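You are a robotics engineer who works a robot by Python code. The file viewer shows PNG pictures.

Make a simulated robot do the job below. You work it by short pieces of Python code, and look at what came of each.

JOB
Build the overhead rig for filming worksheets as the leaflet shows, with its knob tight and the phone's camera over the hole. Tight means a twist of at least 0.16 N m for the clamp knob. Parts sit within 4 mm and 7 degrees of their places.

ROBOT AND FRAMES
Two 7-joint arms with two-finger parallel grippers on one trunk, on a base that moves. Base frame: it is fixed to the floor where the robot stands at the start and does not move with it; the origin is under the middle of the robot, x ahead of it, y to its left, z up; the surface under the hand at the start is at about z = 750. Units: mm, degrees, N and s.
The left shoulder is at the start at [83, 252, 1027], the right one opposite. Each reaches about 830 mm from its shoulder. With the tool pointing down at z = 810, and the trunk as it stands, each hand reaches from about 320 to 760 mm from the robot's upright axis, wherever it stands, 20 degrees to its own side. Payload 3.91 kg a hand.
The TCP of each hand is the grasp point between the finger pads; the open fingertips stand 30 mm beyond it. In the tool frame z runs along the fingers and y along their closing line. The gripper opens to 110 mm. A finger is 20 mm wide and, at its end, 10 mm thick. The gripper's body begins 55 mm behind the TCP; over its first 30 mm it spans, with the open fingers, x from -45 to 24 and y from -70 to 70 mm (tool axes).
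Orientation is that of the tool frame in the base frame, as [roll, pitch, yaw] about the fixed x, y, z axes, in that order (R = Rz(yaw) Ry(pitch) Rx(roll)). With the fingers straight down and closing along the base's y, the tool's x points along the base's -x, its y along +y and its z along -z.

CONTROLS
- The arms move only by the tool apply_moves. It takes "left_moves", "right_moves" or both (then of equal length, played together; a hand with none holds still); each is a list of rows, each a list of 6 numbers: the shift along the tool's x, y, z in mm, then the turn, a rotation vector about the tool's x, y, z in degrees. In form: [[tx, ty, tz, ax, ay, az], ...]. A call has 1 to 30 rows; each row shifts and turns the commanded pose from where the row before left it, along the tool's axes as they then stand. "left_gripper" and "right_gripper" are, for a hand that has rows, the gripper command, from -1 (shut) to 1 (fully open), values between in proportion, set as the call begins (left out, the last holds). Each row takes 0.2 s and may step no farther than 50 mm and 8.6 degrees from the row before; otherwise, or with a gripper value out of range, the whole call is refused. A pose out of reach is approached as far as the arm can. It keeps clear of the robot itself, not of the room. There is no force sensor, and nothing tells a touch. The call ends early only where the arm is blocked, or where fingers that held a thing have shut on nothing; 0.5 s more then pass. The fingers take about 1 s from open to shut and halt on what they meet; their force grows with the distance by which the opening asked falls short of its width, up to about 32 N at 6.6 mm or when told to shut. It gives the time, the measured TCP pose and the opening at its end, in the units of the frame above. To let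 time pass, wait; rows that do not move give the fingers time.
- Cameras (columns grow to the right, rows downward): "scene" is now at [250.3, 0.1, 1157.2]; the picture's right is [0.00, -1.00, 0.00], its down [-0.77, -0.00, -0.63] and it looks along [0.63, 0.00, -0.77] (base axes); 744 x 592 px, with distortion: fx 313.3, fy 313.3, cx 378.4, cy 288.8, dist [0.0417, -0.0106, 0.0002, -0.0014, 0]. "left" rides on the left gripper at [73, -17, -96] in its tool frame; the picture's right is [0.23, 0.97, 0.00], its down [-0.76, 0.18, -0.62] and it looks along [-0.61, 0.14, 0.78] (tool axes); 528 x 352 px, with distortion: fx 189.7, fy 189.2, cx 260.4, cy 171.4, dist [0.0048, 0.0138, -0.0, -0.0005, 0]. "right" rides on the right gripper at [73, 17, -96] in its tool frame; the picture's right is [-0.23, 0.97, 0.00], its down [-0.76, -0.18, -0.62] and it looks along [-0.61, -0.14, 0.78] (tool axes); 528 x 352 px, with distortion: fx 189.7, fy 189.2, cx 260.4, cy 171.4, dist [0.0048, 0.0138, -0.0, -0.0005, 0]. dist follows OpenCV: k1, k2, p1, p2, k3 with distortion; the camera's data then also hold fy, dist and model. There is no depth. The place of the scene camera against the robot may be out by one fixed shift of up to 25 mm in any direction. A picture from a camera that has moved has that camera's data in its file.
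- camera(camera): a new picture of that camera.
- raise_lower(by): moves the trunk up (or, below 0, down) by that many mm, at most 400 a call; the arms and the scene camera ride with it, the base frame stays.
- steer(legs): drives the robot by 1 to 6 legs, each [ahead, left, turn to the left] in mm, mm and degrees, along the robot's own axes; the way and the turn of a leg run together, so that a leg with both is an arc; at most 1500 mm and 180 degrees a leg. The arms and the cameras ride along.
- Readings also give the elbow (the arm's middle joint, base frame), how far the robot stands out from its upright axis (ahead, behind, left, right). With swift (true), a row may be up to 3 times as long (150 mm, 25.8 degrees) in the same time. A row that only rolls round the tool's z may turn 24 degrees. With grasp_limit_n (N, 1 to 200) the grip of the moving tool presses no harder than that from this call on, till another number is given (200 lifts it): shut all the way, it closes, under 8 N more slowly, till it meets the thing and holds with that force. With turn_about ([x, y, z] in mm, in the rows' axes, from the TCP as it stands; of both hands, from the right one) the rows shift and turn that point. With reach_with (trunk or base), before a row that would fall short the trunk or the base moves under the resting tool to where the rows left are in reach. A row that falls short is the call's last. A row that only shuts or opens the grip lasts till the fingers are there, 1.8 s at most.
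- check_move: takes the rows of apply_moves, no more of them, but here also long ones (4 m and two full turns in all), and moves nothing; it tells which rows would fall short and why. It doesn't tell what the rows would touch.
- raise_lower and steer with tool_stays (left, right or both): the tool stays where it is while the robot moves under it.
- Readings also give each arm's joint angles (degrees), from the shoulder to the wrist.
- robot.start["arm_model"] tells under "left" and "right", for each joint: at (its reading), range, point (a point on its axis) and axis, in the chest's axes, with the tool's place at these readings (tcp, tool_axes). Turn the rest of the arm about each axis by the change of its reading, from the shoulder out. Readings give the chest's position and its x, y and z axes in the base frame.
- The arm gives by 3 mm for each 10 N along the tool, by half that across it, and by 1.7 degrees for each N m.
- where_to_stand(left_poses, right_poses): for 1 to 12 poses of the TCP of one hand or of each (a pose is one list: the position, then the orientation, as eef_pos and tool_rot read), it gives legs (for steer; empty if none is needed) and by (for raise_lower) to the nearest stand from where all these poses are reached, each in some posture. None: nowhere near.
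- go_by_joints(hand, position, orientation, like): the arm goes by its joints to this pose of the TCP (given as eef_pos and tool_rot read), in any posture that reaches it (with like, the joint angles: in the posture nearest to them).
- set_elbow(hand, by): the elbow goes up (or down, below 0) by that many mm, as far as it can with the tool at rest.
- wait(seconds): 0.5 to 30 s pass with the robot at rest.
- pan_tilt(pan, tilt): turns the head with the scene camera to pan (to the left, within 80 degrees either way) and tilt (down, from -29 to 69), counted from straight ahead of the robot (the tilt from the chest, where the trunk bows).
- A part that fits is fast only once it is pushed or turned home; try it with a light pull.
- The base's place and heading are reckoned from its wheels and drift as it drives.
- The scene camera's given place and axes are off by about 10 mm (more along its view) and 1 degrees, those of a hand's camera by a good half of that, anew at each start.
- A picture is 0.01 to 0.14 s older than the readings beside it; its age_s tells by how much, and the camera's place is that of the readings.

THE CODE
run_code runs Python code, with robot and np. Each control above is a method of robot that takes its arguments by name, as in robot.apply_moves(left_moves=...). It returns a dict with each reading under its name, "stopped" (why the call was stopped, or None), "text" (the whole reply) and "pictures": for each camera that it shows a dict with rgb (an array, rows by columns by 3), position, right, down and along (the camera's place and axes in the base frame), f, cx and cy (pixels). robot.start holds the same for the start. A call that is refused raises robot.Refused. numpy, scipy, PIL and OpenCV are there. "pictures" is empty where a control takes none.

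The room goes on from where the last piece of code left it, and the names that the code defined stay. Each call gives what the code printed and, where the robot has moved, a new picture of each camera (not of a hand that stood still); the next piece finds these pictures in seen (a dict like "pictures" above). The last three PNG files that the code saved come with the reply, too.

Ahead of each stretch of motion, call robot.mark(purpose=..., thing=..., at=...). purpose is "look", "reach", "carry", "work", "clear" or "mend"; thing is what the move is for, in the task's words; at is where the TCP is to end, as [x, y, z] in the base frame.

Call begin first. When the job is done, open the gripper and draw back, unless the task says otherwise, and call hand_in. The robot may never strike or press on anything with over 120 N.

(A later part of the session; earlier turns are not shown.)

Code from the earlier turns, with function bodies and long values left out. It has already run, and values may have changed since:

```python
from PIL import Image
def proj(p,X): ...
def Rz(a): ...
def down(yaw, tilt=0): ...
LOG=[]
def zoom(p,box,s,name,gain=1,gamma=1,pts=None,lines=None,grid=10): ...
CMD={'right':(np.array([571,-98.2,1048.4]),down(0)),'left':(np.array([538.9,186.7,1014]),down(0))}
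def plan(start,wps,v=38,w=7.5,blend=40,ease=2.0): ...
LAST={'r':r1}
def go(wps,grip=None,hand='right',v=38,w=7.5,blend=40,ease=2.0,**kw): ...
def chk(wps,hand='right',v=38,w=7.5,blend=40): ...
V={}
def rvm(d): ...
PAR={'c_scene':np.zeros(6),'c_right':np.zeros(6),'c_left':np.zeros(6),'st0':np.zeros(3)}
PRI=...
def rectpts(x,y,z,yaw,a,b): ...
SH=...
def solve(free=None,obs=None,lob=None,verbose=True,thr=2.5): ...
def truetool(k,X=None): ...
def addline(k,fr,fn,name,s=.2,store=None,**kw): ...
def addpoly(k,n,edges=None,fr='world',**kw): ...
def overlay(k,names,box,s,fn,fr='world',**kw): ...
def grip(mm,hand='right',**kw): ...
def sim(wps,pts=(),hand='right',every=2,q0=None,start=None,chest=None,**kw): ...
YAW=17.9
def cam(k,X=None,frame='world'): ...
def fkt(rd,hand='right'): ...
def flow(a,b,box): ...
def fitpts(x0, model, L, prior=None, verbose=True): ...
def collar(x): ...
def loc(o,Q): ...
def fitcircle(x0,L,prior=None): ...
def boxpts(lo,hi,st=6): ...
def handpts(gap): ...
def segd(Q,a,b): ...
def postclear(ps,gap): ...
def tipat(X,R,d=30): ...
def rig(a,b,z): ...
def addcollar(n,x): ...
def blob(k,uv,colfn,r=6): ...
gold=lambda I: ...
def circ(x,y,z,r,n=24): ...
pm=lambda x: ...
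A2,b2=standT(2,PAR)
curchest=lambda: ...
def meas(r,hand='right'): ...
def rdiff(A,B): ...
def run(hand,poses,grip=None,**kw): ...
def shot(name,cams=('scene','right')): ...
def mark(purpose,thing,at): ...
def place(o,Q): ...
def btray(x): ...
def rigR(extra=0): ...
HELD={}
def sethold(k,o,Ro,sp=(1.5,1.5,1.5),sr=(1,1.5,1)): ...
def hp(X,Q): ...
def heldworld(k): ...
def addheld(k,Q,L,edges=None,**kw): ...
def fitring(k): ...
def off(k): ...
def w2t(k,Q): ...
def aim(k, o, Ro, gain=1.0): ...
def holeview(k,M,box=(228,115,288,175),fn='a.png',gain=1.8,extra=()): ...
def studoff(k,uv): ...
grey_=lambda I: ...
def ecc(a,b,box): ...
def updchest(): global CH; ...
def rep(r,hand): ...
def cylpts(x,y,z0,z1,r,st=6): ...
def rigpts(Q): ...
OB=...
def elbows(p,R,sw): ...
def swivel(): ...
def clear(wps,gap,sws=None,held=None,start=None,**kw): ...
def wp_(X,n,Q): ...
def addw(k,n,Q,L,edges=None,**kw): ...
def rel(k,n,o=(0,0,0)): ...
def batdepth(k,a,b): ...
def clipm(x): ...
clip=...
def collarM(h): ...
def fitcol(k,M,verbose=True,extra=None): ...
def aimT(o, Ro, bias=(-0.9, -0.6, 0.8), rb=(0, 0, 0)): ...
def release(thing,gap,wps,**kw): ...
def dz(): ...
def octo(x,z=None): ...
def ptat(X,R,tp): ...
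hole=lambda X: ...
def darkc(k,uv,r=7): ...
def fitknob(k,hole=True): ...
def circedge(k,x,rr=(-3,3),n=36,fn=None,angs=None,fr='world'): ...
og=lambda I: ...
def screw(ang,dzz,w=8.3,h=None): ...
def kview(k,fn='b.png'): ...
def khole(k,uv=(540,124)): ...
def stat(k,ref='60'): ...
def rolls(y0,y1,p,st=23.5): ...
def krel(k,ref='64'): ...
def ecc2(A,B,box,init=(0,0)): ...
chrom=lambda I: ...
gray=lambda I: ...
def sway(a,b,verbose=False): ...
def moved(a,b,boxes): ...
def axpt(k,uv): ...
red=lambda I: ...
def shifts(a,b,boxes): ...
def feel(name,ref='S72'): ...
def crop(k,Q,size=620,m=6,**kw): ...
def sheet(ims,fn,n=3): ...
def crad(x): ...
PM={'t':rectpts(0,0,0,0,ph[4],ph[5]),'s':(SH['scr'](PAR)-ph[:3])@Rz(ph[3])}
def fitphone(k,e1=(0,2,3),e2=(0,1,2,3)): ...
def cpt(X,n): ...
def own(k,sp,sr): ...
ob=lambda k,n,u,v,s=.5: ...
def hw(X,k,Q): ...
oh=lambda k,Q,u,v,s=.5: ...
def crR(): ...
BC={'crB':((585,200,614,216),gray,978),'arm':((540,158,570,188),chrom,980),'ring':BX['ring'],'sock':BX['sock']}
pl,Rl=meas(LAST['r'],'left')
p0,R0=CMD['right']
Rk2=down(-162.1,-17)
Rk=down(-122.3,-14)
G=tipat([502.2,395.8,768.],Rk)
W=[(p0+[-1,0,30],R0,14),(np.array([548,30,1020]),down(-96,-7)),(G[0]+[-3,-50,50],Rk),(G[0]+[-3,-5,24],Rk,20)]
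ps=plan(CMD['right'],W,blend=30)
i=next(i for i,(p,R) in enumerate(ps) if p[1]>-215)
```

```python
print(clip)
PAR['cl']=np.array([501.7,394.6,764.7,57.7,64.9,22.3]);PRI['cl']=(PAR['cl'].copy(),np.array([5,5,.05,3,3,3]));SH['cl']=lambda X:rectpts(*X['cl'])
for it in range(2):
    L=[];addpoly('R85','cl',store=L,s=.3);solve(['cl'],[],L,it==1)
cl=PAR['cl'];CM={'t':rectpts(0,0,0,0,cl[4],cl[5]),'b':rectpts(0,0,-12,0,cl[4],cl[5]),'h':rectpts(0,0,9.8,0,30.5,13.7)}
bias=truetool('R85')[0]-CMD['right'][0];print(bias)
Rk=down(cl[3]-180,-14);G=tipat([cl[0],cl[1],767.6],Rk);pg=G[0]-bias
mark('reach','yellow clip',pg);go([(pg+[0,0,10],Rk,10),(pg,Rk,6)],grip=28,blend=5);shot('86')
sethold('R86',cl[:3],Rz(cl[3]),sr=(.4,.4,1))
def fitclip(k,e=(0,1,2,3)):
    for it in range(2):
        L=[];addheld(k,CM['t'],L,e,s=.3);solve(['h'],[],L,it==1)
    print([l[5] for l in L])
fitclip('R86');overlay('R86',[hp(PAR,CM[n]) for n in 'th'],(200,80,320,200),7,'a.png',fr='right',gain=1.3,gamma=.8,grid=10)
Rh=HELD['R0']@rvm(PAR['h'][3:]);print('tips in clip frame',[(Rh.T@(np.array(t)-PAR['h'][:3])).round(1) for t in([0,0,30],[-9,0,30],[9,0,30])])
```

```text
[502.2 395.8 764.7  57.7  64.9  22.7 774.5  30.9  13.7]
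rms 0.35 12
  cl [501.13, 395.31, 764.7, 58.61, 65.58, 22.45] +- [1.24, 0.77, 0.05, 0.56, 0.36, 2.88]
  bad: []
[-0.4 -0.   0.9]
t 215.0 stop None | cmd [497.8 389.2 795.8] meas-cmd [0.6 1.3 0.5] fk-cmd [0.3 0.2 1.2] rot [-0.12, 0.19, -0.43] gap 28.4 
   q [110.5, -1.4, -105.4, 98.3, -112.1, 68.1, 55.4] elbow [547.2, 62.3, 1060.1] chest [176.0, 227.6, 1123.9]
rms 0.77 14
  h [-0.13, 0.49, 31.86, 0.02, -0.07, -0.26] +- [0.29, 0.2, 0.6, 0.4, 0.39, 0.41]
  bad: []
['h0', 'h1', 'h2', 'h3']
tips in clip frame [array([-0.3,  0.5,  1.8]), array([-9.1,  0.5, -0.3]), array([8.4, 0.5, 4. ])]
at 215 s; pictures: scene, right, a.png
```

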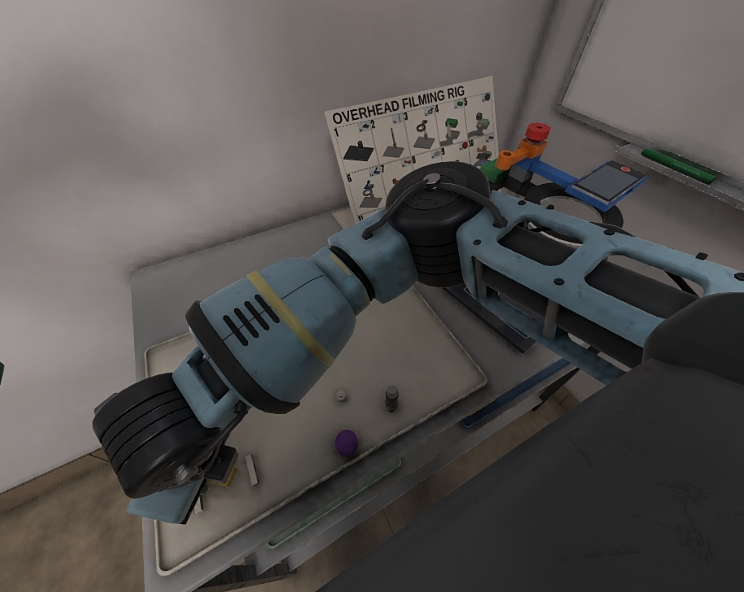

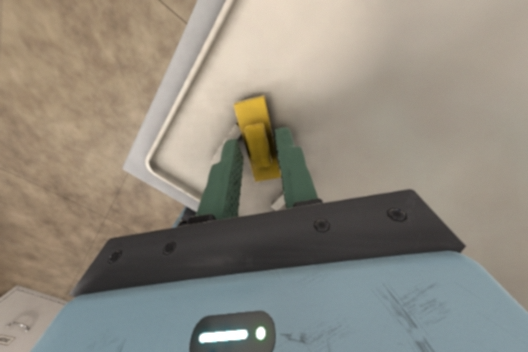

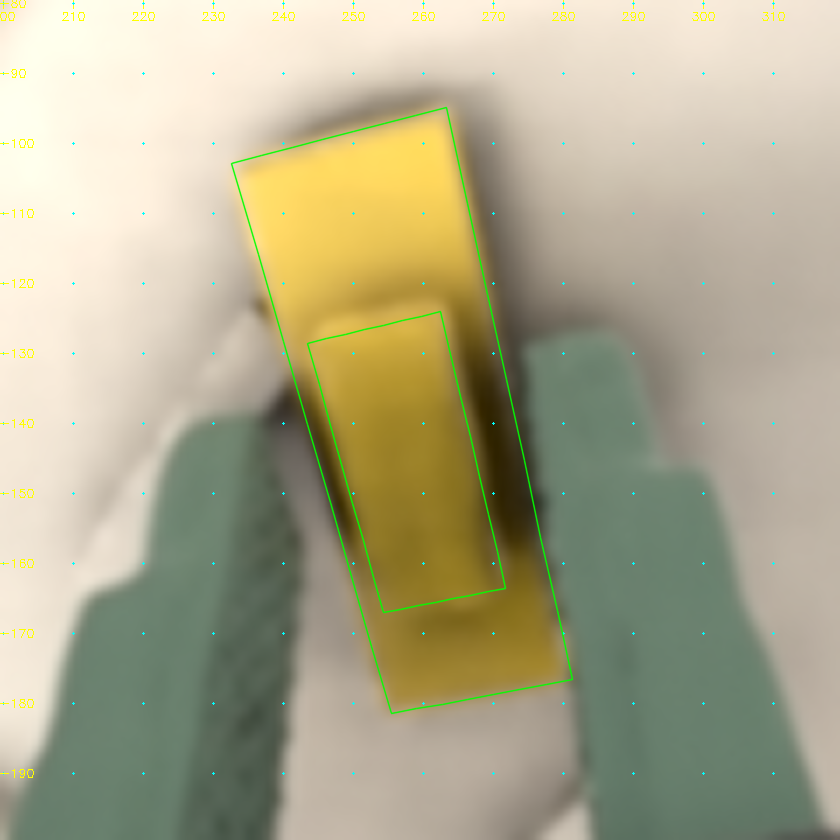

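```python
pg=pg+[0,0,1.3]+Rk@[0,.4,0];run('right',[(pg,Rk)]);grip(0);shot('87');PAR['h'][:3]+=[-.3,-.5,1.2];PRI['h']=(PAR['h'].copy(),np.array([1,1,1,1,1,1.]));fitclip('R87')
overlay('R87',[hp(PAR,CM[n]) for n in 't'],(200,80,320,200),7,'a.png',fr='right',gain=1.3,gamma=.8,grid=10)
moved('S82','S87',dict(crB=((600,195,614,207),gray,978),arm=BC['arm'],btn=((616,163,634,176),gray,988)))
moved('S82','S84',dict(crB=((600,195,614,207),gray,978),arm=BC['arm'],btn=((616,163,634,176),gray,988)))
```

```text
t 215.5 stop None | cmd [498.1 388.9 797.1] meas-cmd [ 0.4  0.8 -0.7] fk-cmd [-0.7  0.8  0.6] rot [-0.12, 0.19, -0.43] gap 28.4 
   q [110.5, -1.4, -105.3, 98.4, -112.1, 68.1, 55.4] elbow [547.2, 62.3, 1060.1] chest [175.9, 227.6, 1123.9]
t 216.1 stop None | cmd [498.1 388.9 797.1] meas-cmd [1.8 0.8 0.2] fk-cmd [0.6 0.5 1. ] rot [-0.24, 0.37, 0.19] gap 21.5 
   q [110.6, -1.3, -105.3, 98.3, -111.9, 68.0, 54.7] elbow [545.5, 62.1, 1060.4] chest [175.9, 227.6, 1123.9]
rms 0.42 14
  h [-0.34, 0.15, 32.64, 0.18, -0.3, -0.33] +- [0.29, 0.19, 0.63, 0.99, 0.83, 0.39]
  bad: []
['h0', 'h1', 'h2', 'h3']
S87 r0.04 crB -0.13 -0.20 (0.96) | arm 0.08 -0.14 (1.00) | btn -0.24 -0.11 (0.87)
S84 r0.01 crB -0.28 0.30 (0.98) | arm 0.03 0.15 (1.00) | btn -0.50 0.34 (0.94)
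at 216 s; pictures: scene, right, a.png
```

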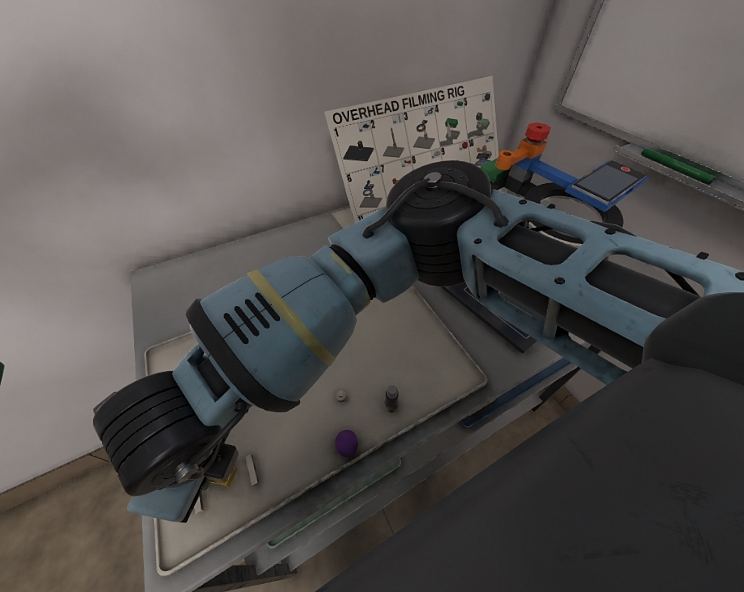

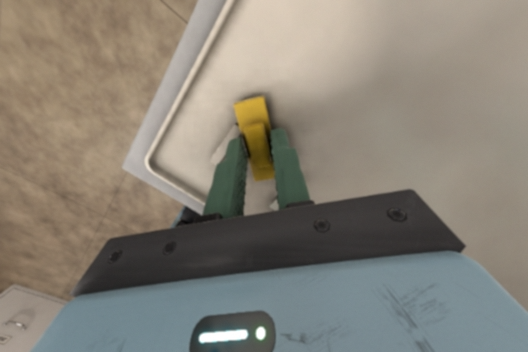

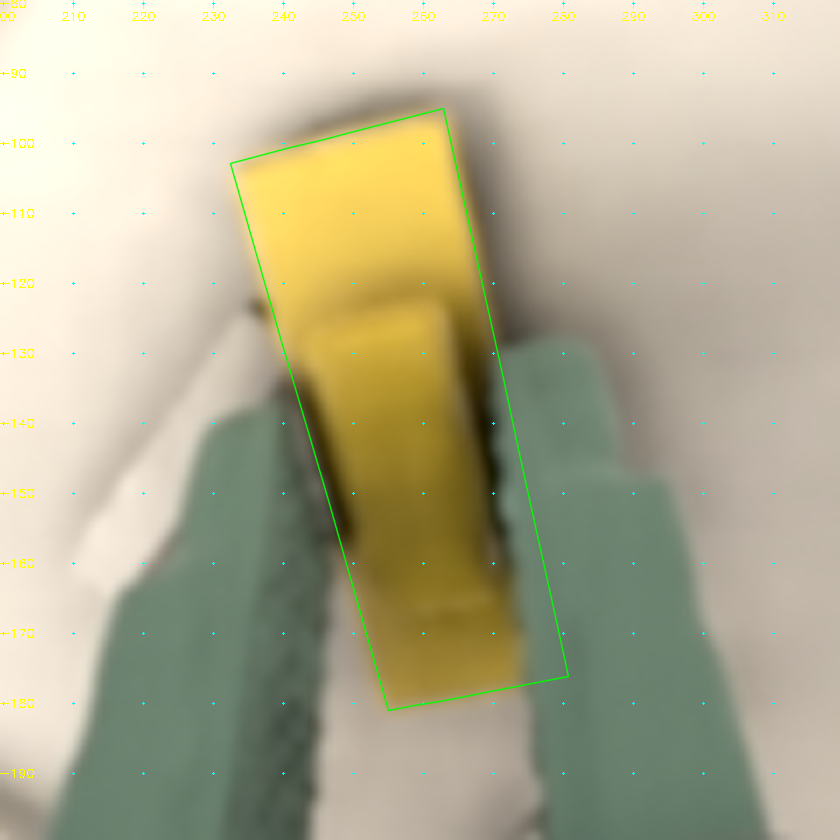

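```python
pg=pg+[0,0,2.5];mark('mend','yellow clip',pg);run('right',[CMD['right'],(pg,Rk)],grip=27);shot('88');PRI['h']=(PAR['h']+[-.6,0,2.4,0,0,0],np.array([2,2,2,.5,.5,1.]));PAR['h']=PRI['h'][0].copy();fitclip('R88')
Rh=HELD['R0']@rvm(PAR['h'][3:]);t=[(Rh.T@(np.array(t)-PAR['h'][:3])).round(1) for t in([0,0,30],[-10,0,30],[10,0,30])];print(t)
if t[1][2]>1.2:
    grip(0);shot('89');PRI['h']=(PAR['h'].copy(),np.array([1,1,1,1,1,1.]));fitclip('R89')
    overlay('R89',[hp(PAR,CM[n]) for n in 't'],(200,80,320,200),7,'a.png',fr='right',gain=1.3,gamma=.8,grid=10)
```

```text
t 217.3 stop None | cmd [498.1 388.9 799.6] meas-cmd [ 0.7 -0.2 -0.1] fk-cmd [0.8 0.  0.7] rot [-0.24, 0.37, 0.19] gap 26.5 
   q [110.8, -1.2, -105.1, 98.5, -111.7, 68.2, 54.7] elbow [547.4, 62.3, 1057.3] chest [176.0, 227.5, 1123.9]
rms 0.47 14
  h [-0.91, 0.27, 34.86, 0.24, -0.42, -0.45] +- [0.31, 0.19, 0.63, 0.5, 0.49, 0.4]
  bad: []
['h0', 'h1', 'h2', 'h3']
[array([-0.2,  0.3,  4.9]), array([-10. ,   0.3,   2.6]), array([9.5, 0.3, 7.2])]
t 217.8 stop None | cmd [498.1 388.9 799.6] meas-cmd [ 0.7 -0.2 -0. ] fk-cmd [0.8 0.1 0.7] rot [-0.24, 0.37, 0.19] gap 12.7 
   q [110.8, -1.2, -105.1, 98.5, -111.7, 68.2, 54.7] elbow [548.0, 63.1, 1059.8] chest [175.9, 227.6, 1123.9]
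rms 0.49 12
  h [-0.92, -0.64, 34.93, 0.23, -0.45, -0.82] +- [0.31, 0.34, 0.69, 0.99, 0.85, 0.64]
  bad: []
['h0', 'h1', 'h3']
at 218 s; pictures: scene, right, a.png
```

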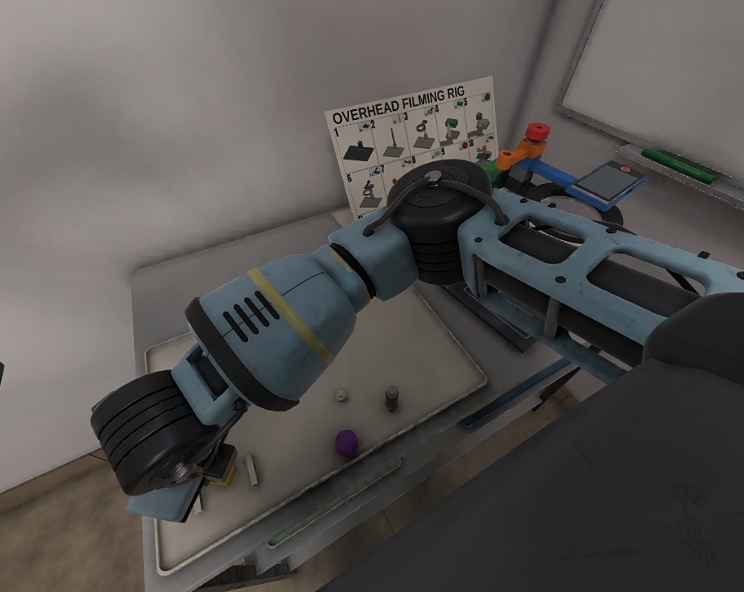

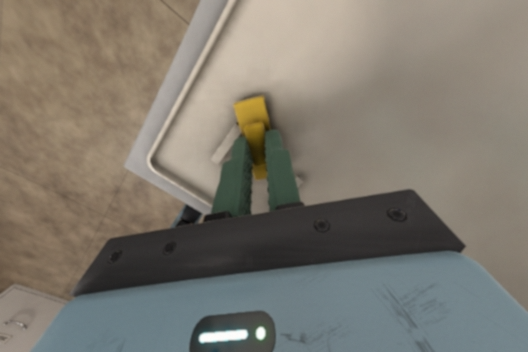

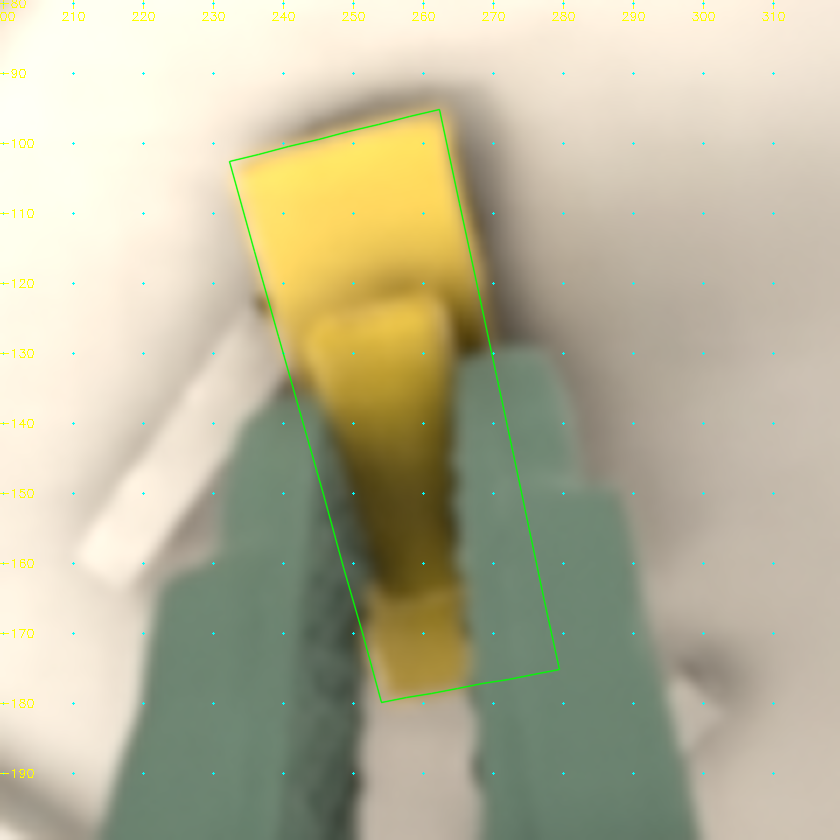

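```python
PAR['h']=np.array([-.92,-.5,34.9,.2,-.43,-.5])
p0,R0=CMD['right'];HC=hp(PAR,boxpts([-33,-11,-13],[33,11,0],4))
Ro=Rz(YAW)@rvm([-.1,-2.0,-.5]);T=aimT(wp_(PAR,'cr',[0,0,24]),Ro,bias=(-.4,.5,1.))
W=[(p0+[0,-2,26],R0,14),(np.array([500,250,900]),down(-128,-14)),(np.array([560,-60,1060]),down(-150,-15)),(T[0]+[-5,30,14],T[1]),(T[0],T[1],14)]
sim(W,every=4);clear(W,13,held=HC,blend=30)
mark('carry','yellow clip',T[0]+[0,0,-17]);go(W,blend=30);shot('90');V['R90']['e']='e_R16';V['S90']['e']='e_S80'
PRI['h']=(PAR['h'].copy(),np.array([1,1,1,1,1,1.]));fitclip('R90',(0,1,3));rel('R90','cr')
a=overlay('R90',[cpt(PAR,'A B C D'),cpt(PAR,'a b c d'),cpt(PAR,'n1 n2 m2 m1')],(160,65,360,200),7,None,gain=1.5,gamma=.8,grid=20);b=zoom(V['R90'],(160,65,360,200),7,None,gain=1.5,gamma=.8,grid=10);Image.fromarray(np.vstack([a,b])).save('a.png')
zoom(V['S90'],(555,136,665,216),13,'b.png',gain=1.9,gamma=.8,grid=5)
```

```text
0 e0 [ 110.   -1. -104.   99. -112.   69.   55.] el [ 550.   59. 1059.] wr [474. 349. 987.]
4 e0 [ 115.    9. -100.  112. -110.   74.   59.] el [ 562.    4. 1086.] wr [ 473.  296. 1039.]
8 e0 [ 122.   33.  -95.  133. -102.   79.   61.] el [ 545. -132. 1129.] wr [ 478.  168. 1108.]
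12 e0 [127.  59. -86. 139. -89.  85.  49.] el [ 459. -262. 1147.] wr [ 497.   43. 1175.]
16 e0 [129.  80. -75. 131. -80.  94.  31.] el [ 359. -328. 1138.] wr [ 518.  -84. 1238.]
20 e0 [121.  91. -69. 114. -83.  96.  10.] el [ 296. -348. 1126.] wr [ 553. -220. 1239.]
24 e0 [113.  93. -64. 101. -86.  94.  -1.] el [ 286. -350. 1127.] wr [ 572. -297. 1229.]
26 e0 [109.  94. -63.  99. -86.  93.  -4.] el [ 284. -350. 1128.] wr [ 574. -310. 1224.]
hand {'fing/bars': 14, 'held/bars': 1, 'fing/clip': 1, 'held/clip': 0, 'fing/cradle': 23, 'held/cradle': 7, 'fing/phone': 21, 'held/phone': 5}
  swivel -11 arm clearance 52 at 24/67
  swivel 4 arm clearance 110 at 23/67
  swivel 19 arm clearance 145 at 0/67
t 223.5 stop None | cmd [ 622.  -295.1 1040.4] meas-cmd [1.1 0.9 0.2] fk-cmd [0.4 0.3 2.1] rot [-0.43, -0.06, -0.03] gap 12.7 
   q [128.4, 93.1, -80.2, 98.9, -87.1, 94.3, -3.3] elbow [283.3, -348.1, 1118.1] chest [174.6, 227.5, 1123.8]
rms 0.63 12
  h [-0.56, -0.66, 34.71, 0.4, -0.12, -0.3] +- [0.31, 0.3, 0.73, 1.01, 0.9, 0.56]
  bad: []
['h0', 'h1', 'h3']
held in cr [0.55, -0.3, 24.1] [-0.23, 0.54, 0.25]
at 224 s; pictures: scene, right, a.png, b.png
```

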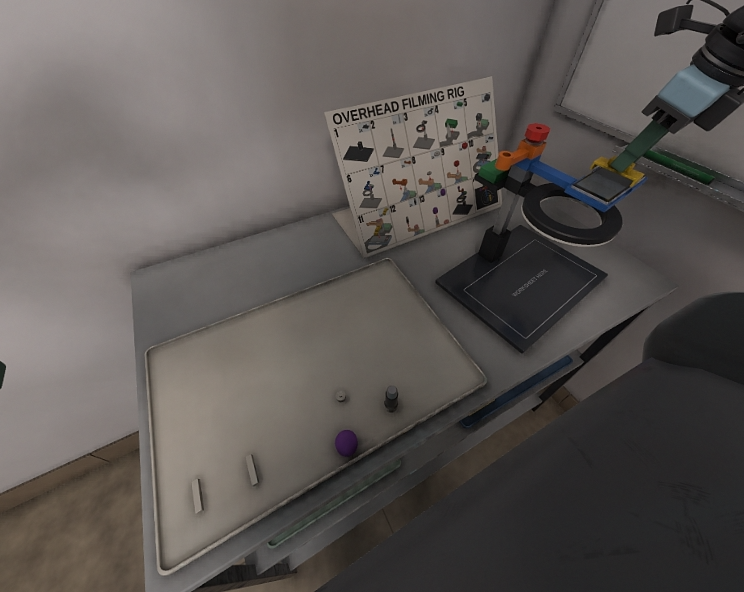

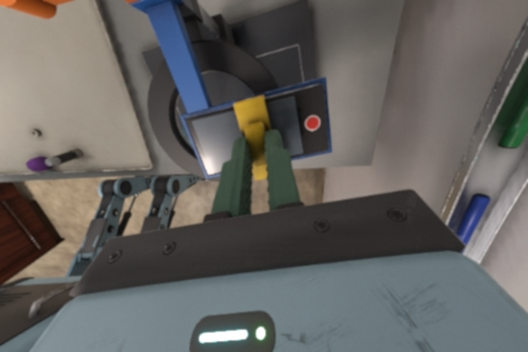

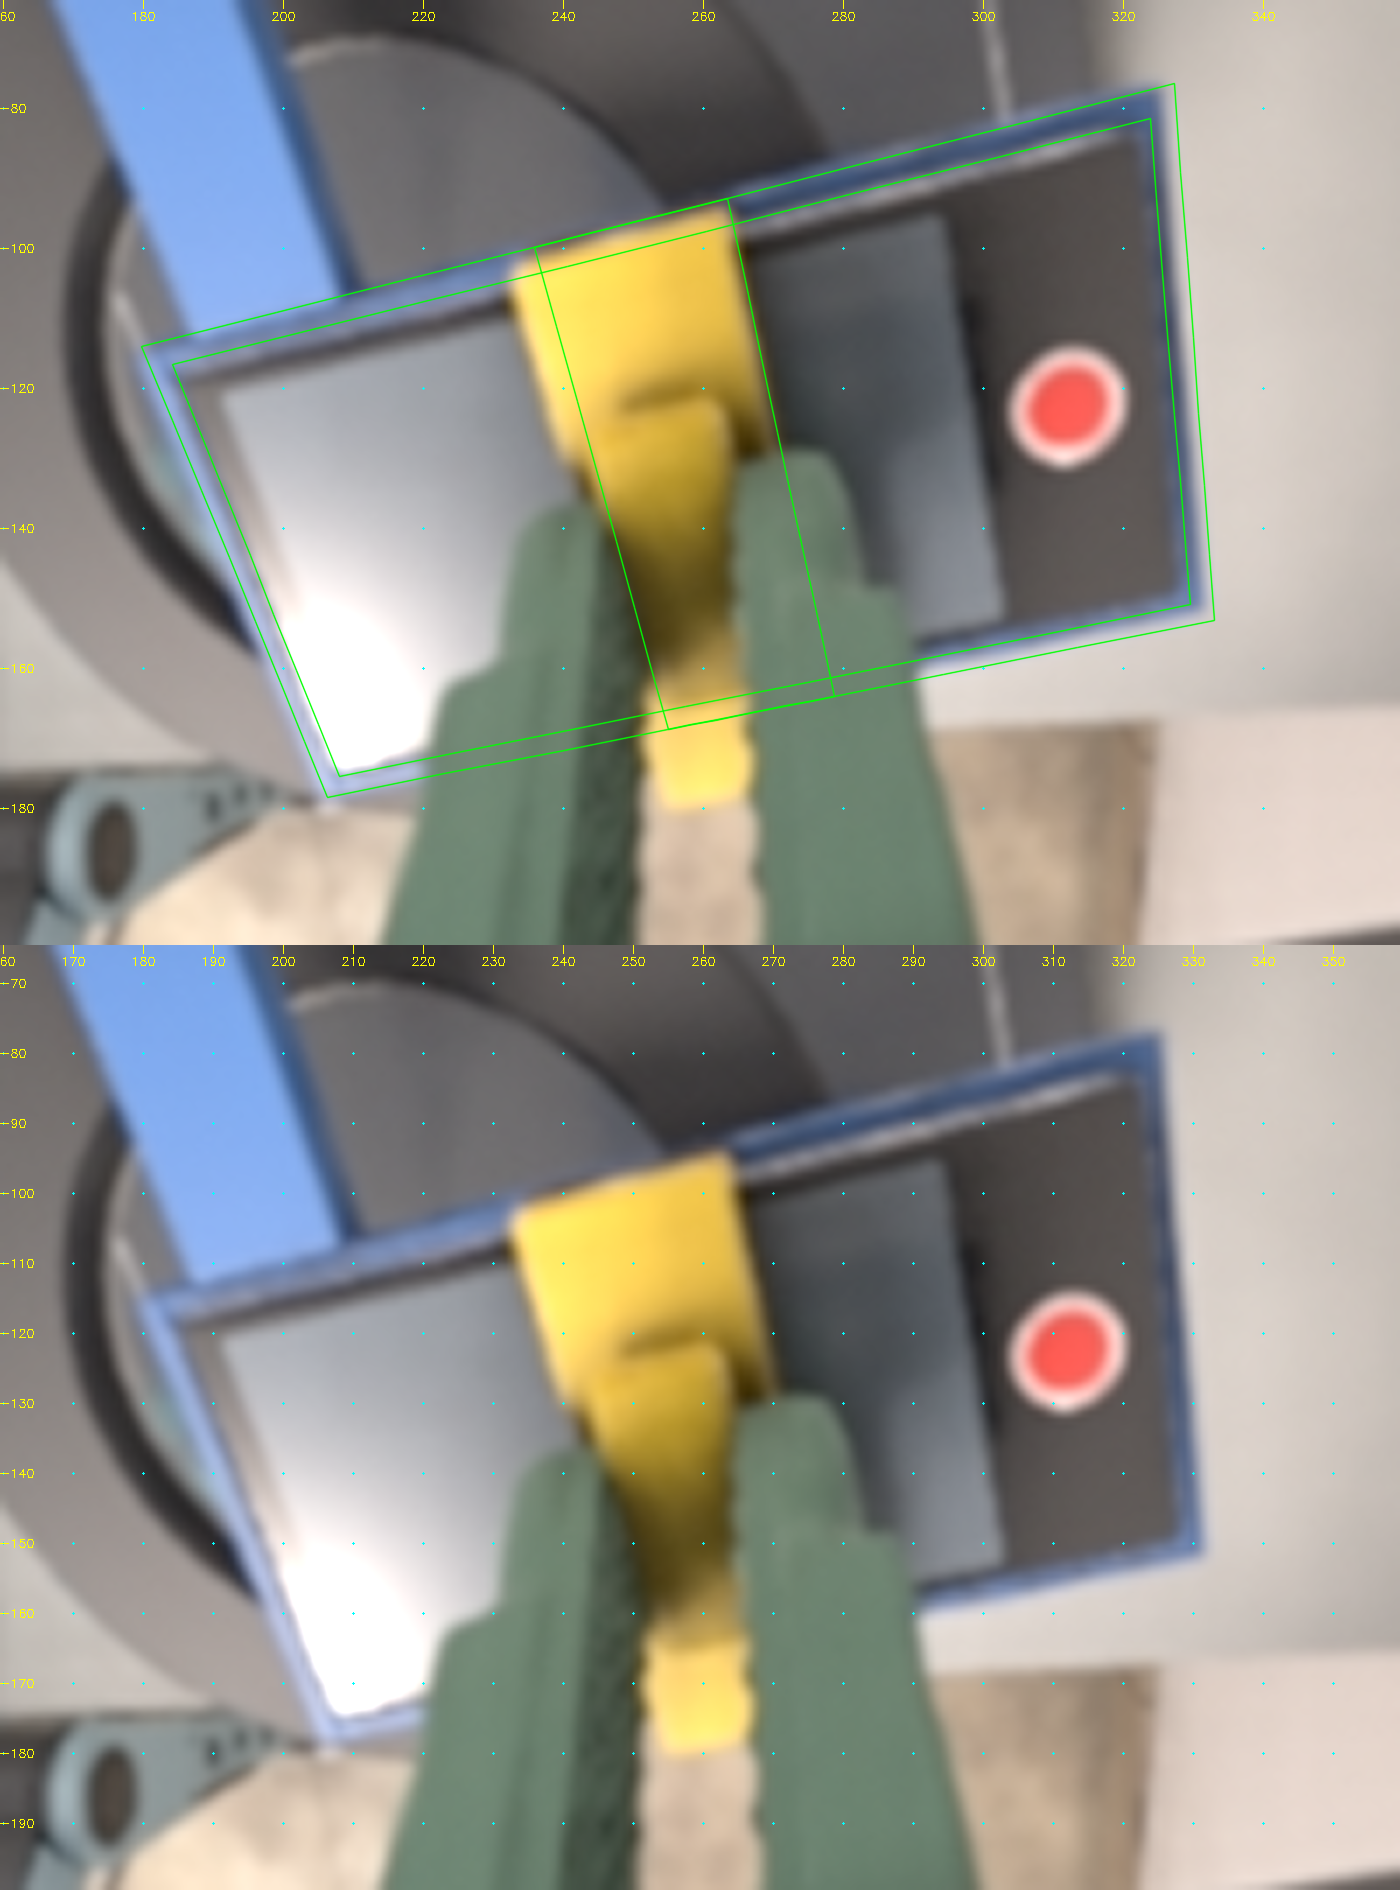

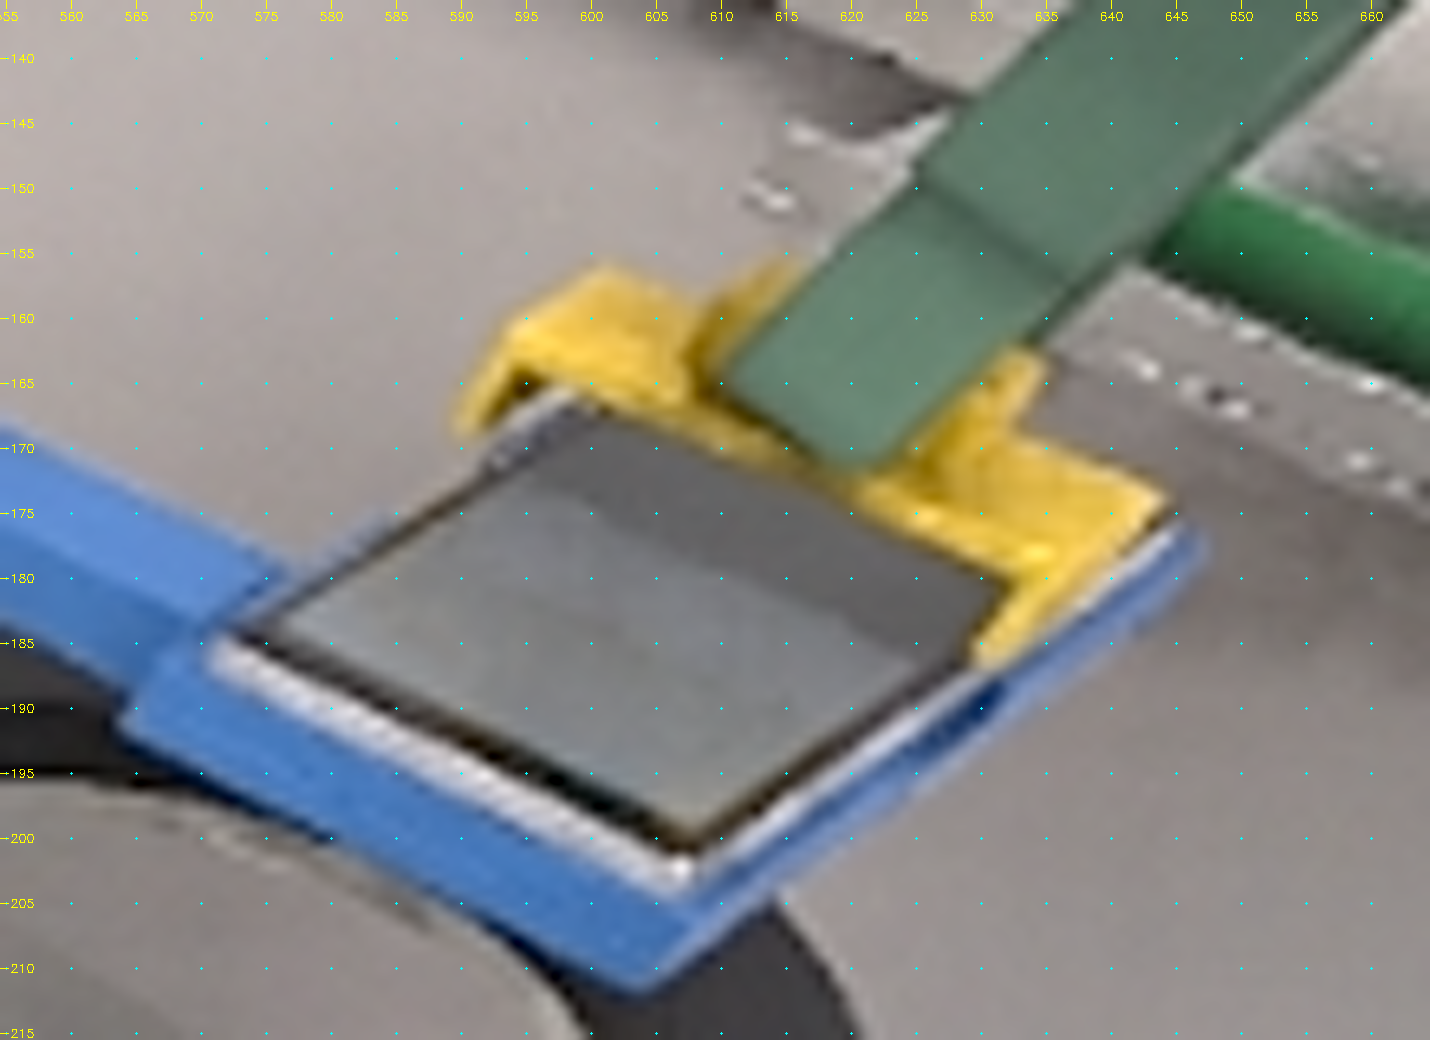

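```python
def fitcr(k,v=True):
    PRI['cr']=(PAR['cr'].copy(),np.array([2,2,2,.4,.4,1]))
    for it in range(2):
        L=[]
        for n,rg in(('A B',(0,1)),('C D',(0,1)),('D n2',(0,.9)),('C m2',(0,.7)),('B m1',(0,.25)),('A n1',(.6,.9))): addline(k,'world',(lambda X,n=n:cpt(X,n)),n,store=L,s=.3,rng=rg,rad=1.8)
        solve(['cr'],[],L,v and it==1)
    rel(k,'cr')
fitcr('R90')
PAR['pw']=np.r_[wp_(PAR,'cr',[0,0,4]),PAR['cr'][3:]];PS=PM['s']@Rz(90).T;PT=PM['t']@Rz(90).T
def fitpw(k):
    PRI['pw']=(np.r_[wp_(PAR,'cr',[0,0,4]),PAR['cr'][3:]],np.array([2,2,.5,.1,.1,1]));PAR['pw']=PRI['pw'][0].copy()
    for it in range(2):
        L=[];addw(k,'pw',PS,L,s=.3,rad=1.6);solve(['pw'],[],L,it==1)
    rel(k,'pw');print('phone in cradle',(crR().T@(PAR['pw'][:3]-PAR['cr'][:3])).round(2).tolist())
fitpw('R90')
overlay('R90',[cpt(PAR,'A B C D'),wp_(PAR,'pw',PS),wp_(PAR,'pw',PT),hw(PAR,'R90',CM['t'])],(160,65,360,200),8,'a.png',gain=1.5,gamma=.8,grid=20)
side=np.array([[32.8,11.2,0],[-32.8,11.2,0],[-32.8,11.2,-12.3],[-30,11.2,-12.3],[-30,11.2,-3],[30,11.2,-3],[30,11.2,-12.3],[32.8,11.2,-12.3]])
overlay('S90',[cpt(PAR,'A B C D'),wp_(PAR,'pw',PS),hw(PAR,'R90',side)],(555,146,665,216),13,'b.png',gain=1.9,gamma=.8,grid=5)
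```

```text
rms 0.69 16
  cr [629.56, -291.56, 979.27, -0.08, -1.95, 0.26] +- [0.19, 0.21, 0.42, 0.38, 0.37, 0.24]
  bad: []
held in cr [1.34, -0.4, 28.27] [-0.31, 0.51, -0.53]
rms 1.12 14
  pw [629.72, -291.43, 983.08, -0.08, -1.94, -0.16] +- [0.2, 0.21, 0.47, 0.1, 0.1, 0.34]
  bad: [('R90', 'pw0', [1.2, 0.0])]
held in pw [1.02, -0.47, 24.47] [-0.29, 0.51, -0.11]
phone in cradle [0.32, 0.07, 3.79]
at 224 s; pictures: a.png, b.png
```

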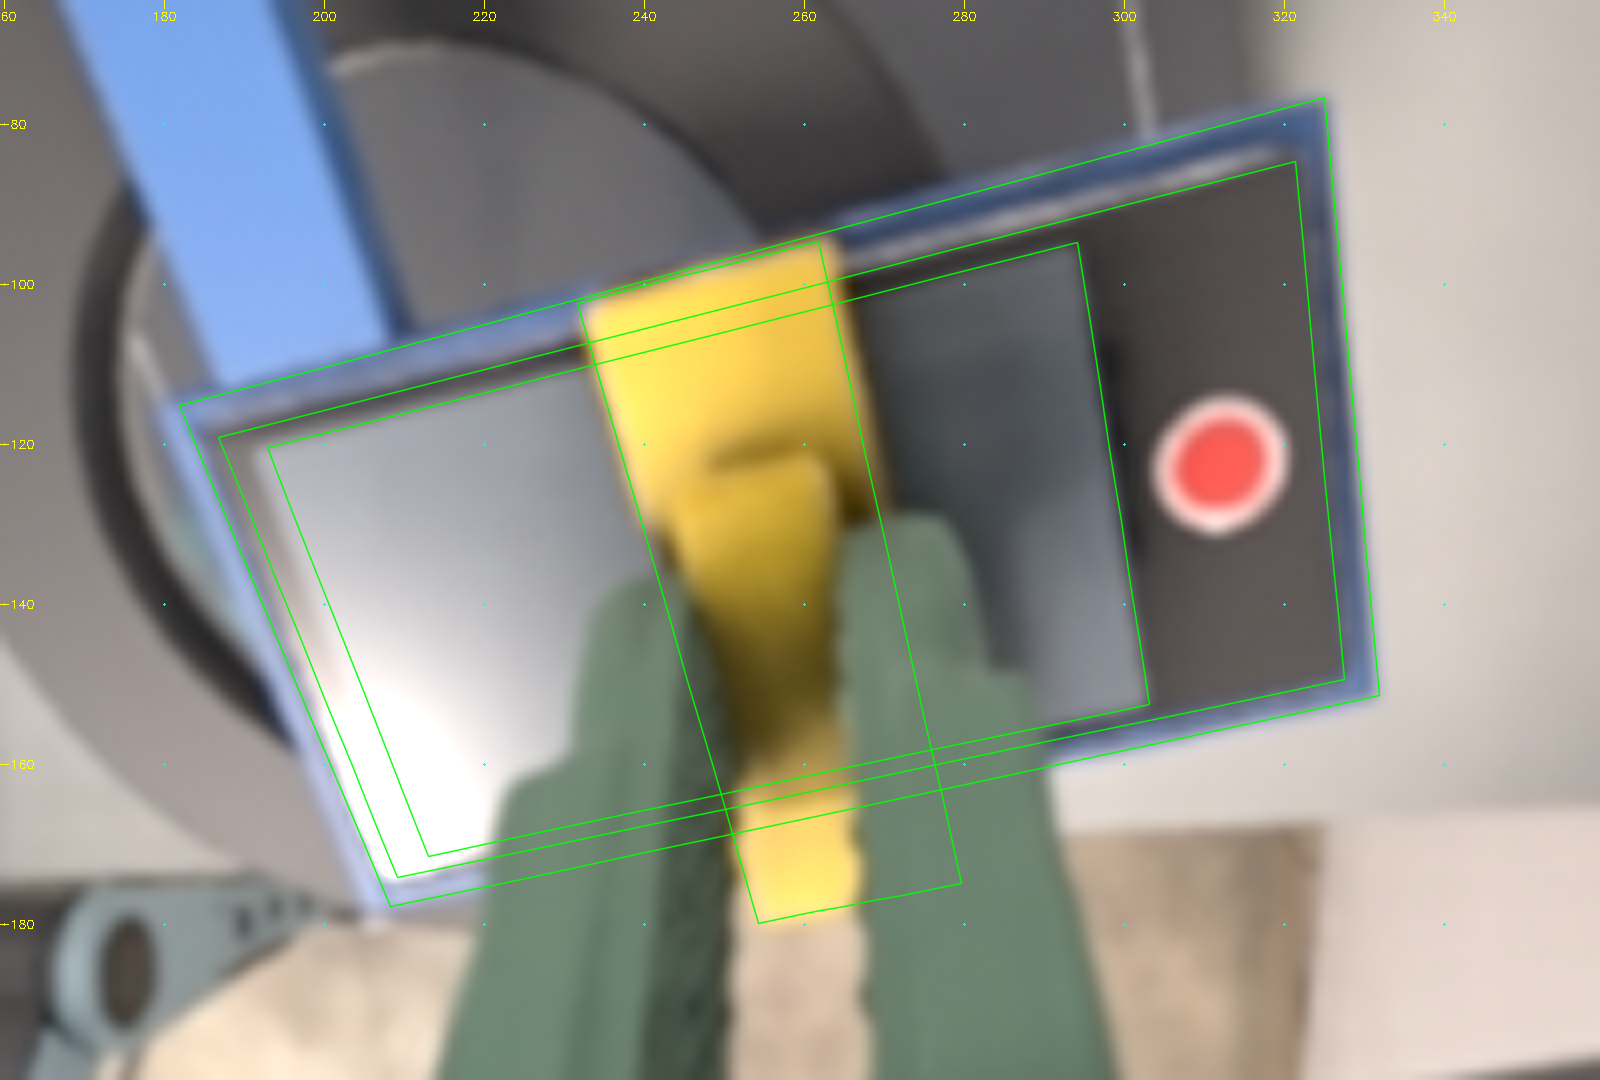

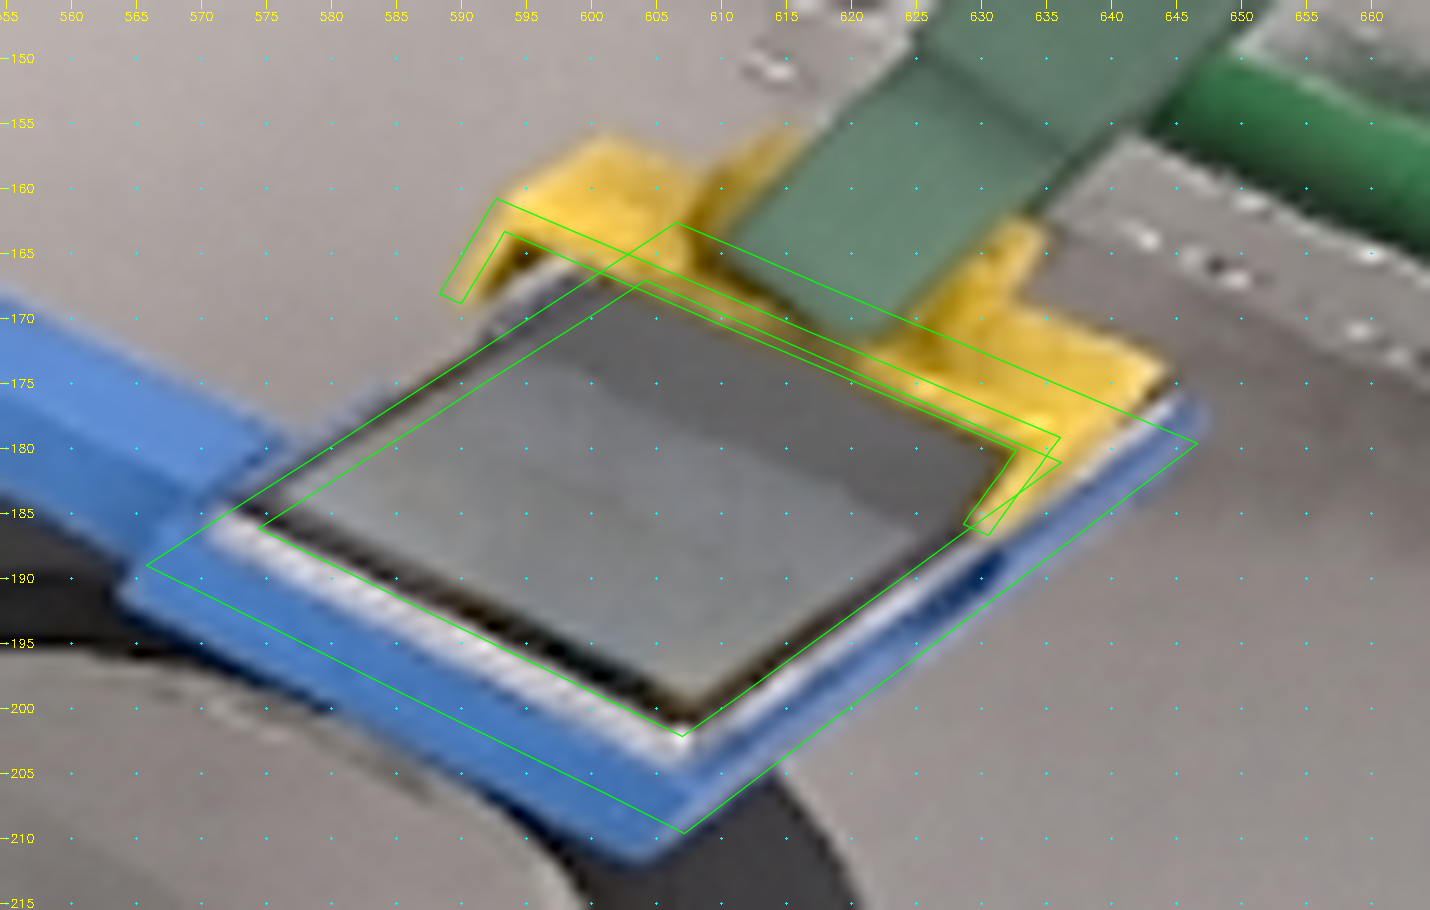

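```python
CR0=np.array([630.24,-291.47,983.2,-.14,-1.98,-.52]);PAR['cr']=CR0.copy();PRI['cr']=(CR0.copy(),np.array([2,2,.7,.3,.3,1]))
O9=[ob('R90','A',179.3,114.5),ob('R90','D',325.5,76.7),ob('R90','C',332,151.5),ob('R90','B',205.3,179,.8)]
solve(['cr'],O9,[]);rel('R90','cr')
PRI['pw']=(np.r_[wp_(PAR,'cr',[0,0,4]),PAR['cr'][3:]],np.array([2,2,.5,.1,.1,1]));PAR['pw']=PRI['pw'][0].copy()
print(proj(cam('R90'),wp_(PAR,'pw',PS)))
L=[];addw('R90','pw',PS,L,s=.3,rad=1.6);print([l[5] for l in L])
solve(['pw'],[('R90','world',lambda X:wp_(X,'pw',PS[3]),np.array([191,121.]),.5,'s')],L);rel('R90','pw')
overlay('R90',[cpt(PAR,'A B C D'),wp_(PAR,'pw',PS),wp_(PAR,'pw',PT),hw(PAR,'R90',CM['t'])],(160,65,360,200),8,'a.png',gain=1.3,gamma=.9,grid=20)
overlay('S90',[cpt(PAR,'A B C D'),wp_(PAR,'pw',PS),hw(PAR,'R90',side)],(555,146,665,216),13,'b.png',gain=1.9,gamma=.8,grid=5)
```

```text
rms 0.72 14
  cr [630.04, -290.62, 982.77, -0.03, -1.97, -0.16] +- [0.28, 0.27, 0.52, 0.31, 0.29, 0.23]
  bad: []
held in cr [0.5, -1.12, 24.8] [-0.35, 0.53, -0.11]
[[211.2 172.8]
 [303.  153.6]
 [293.8  94.7]
 [190.4 120.9]]
['pw0', 'pw1', 'pw2', 'pw3']
rms 0.69 16
  pw [629.96, -290.89, 986.49, -0.02, -1.97, -0.06] +- [0.2, 0.15, 0.37, 0.1, 0.1, 0.27]
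  bad: []
held in pw [0.52, -0.88, 21.08] [-0.36, 0.53, -0.21]
at 224 s; pictures: a.png, b.png
```

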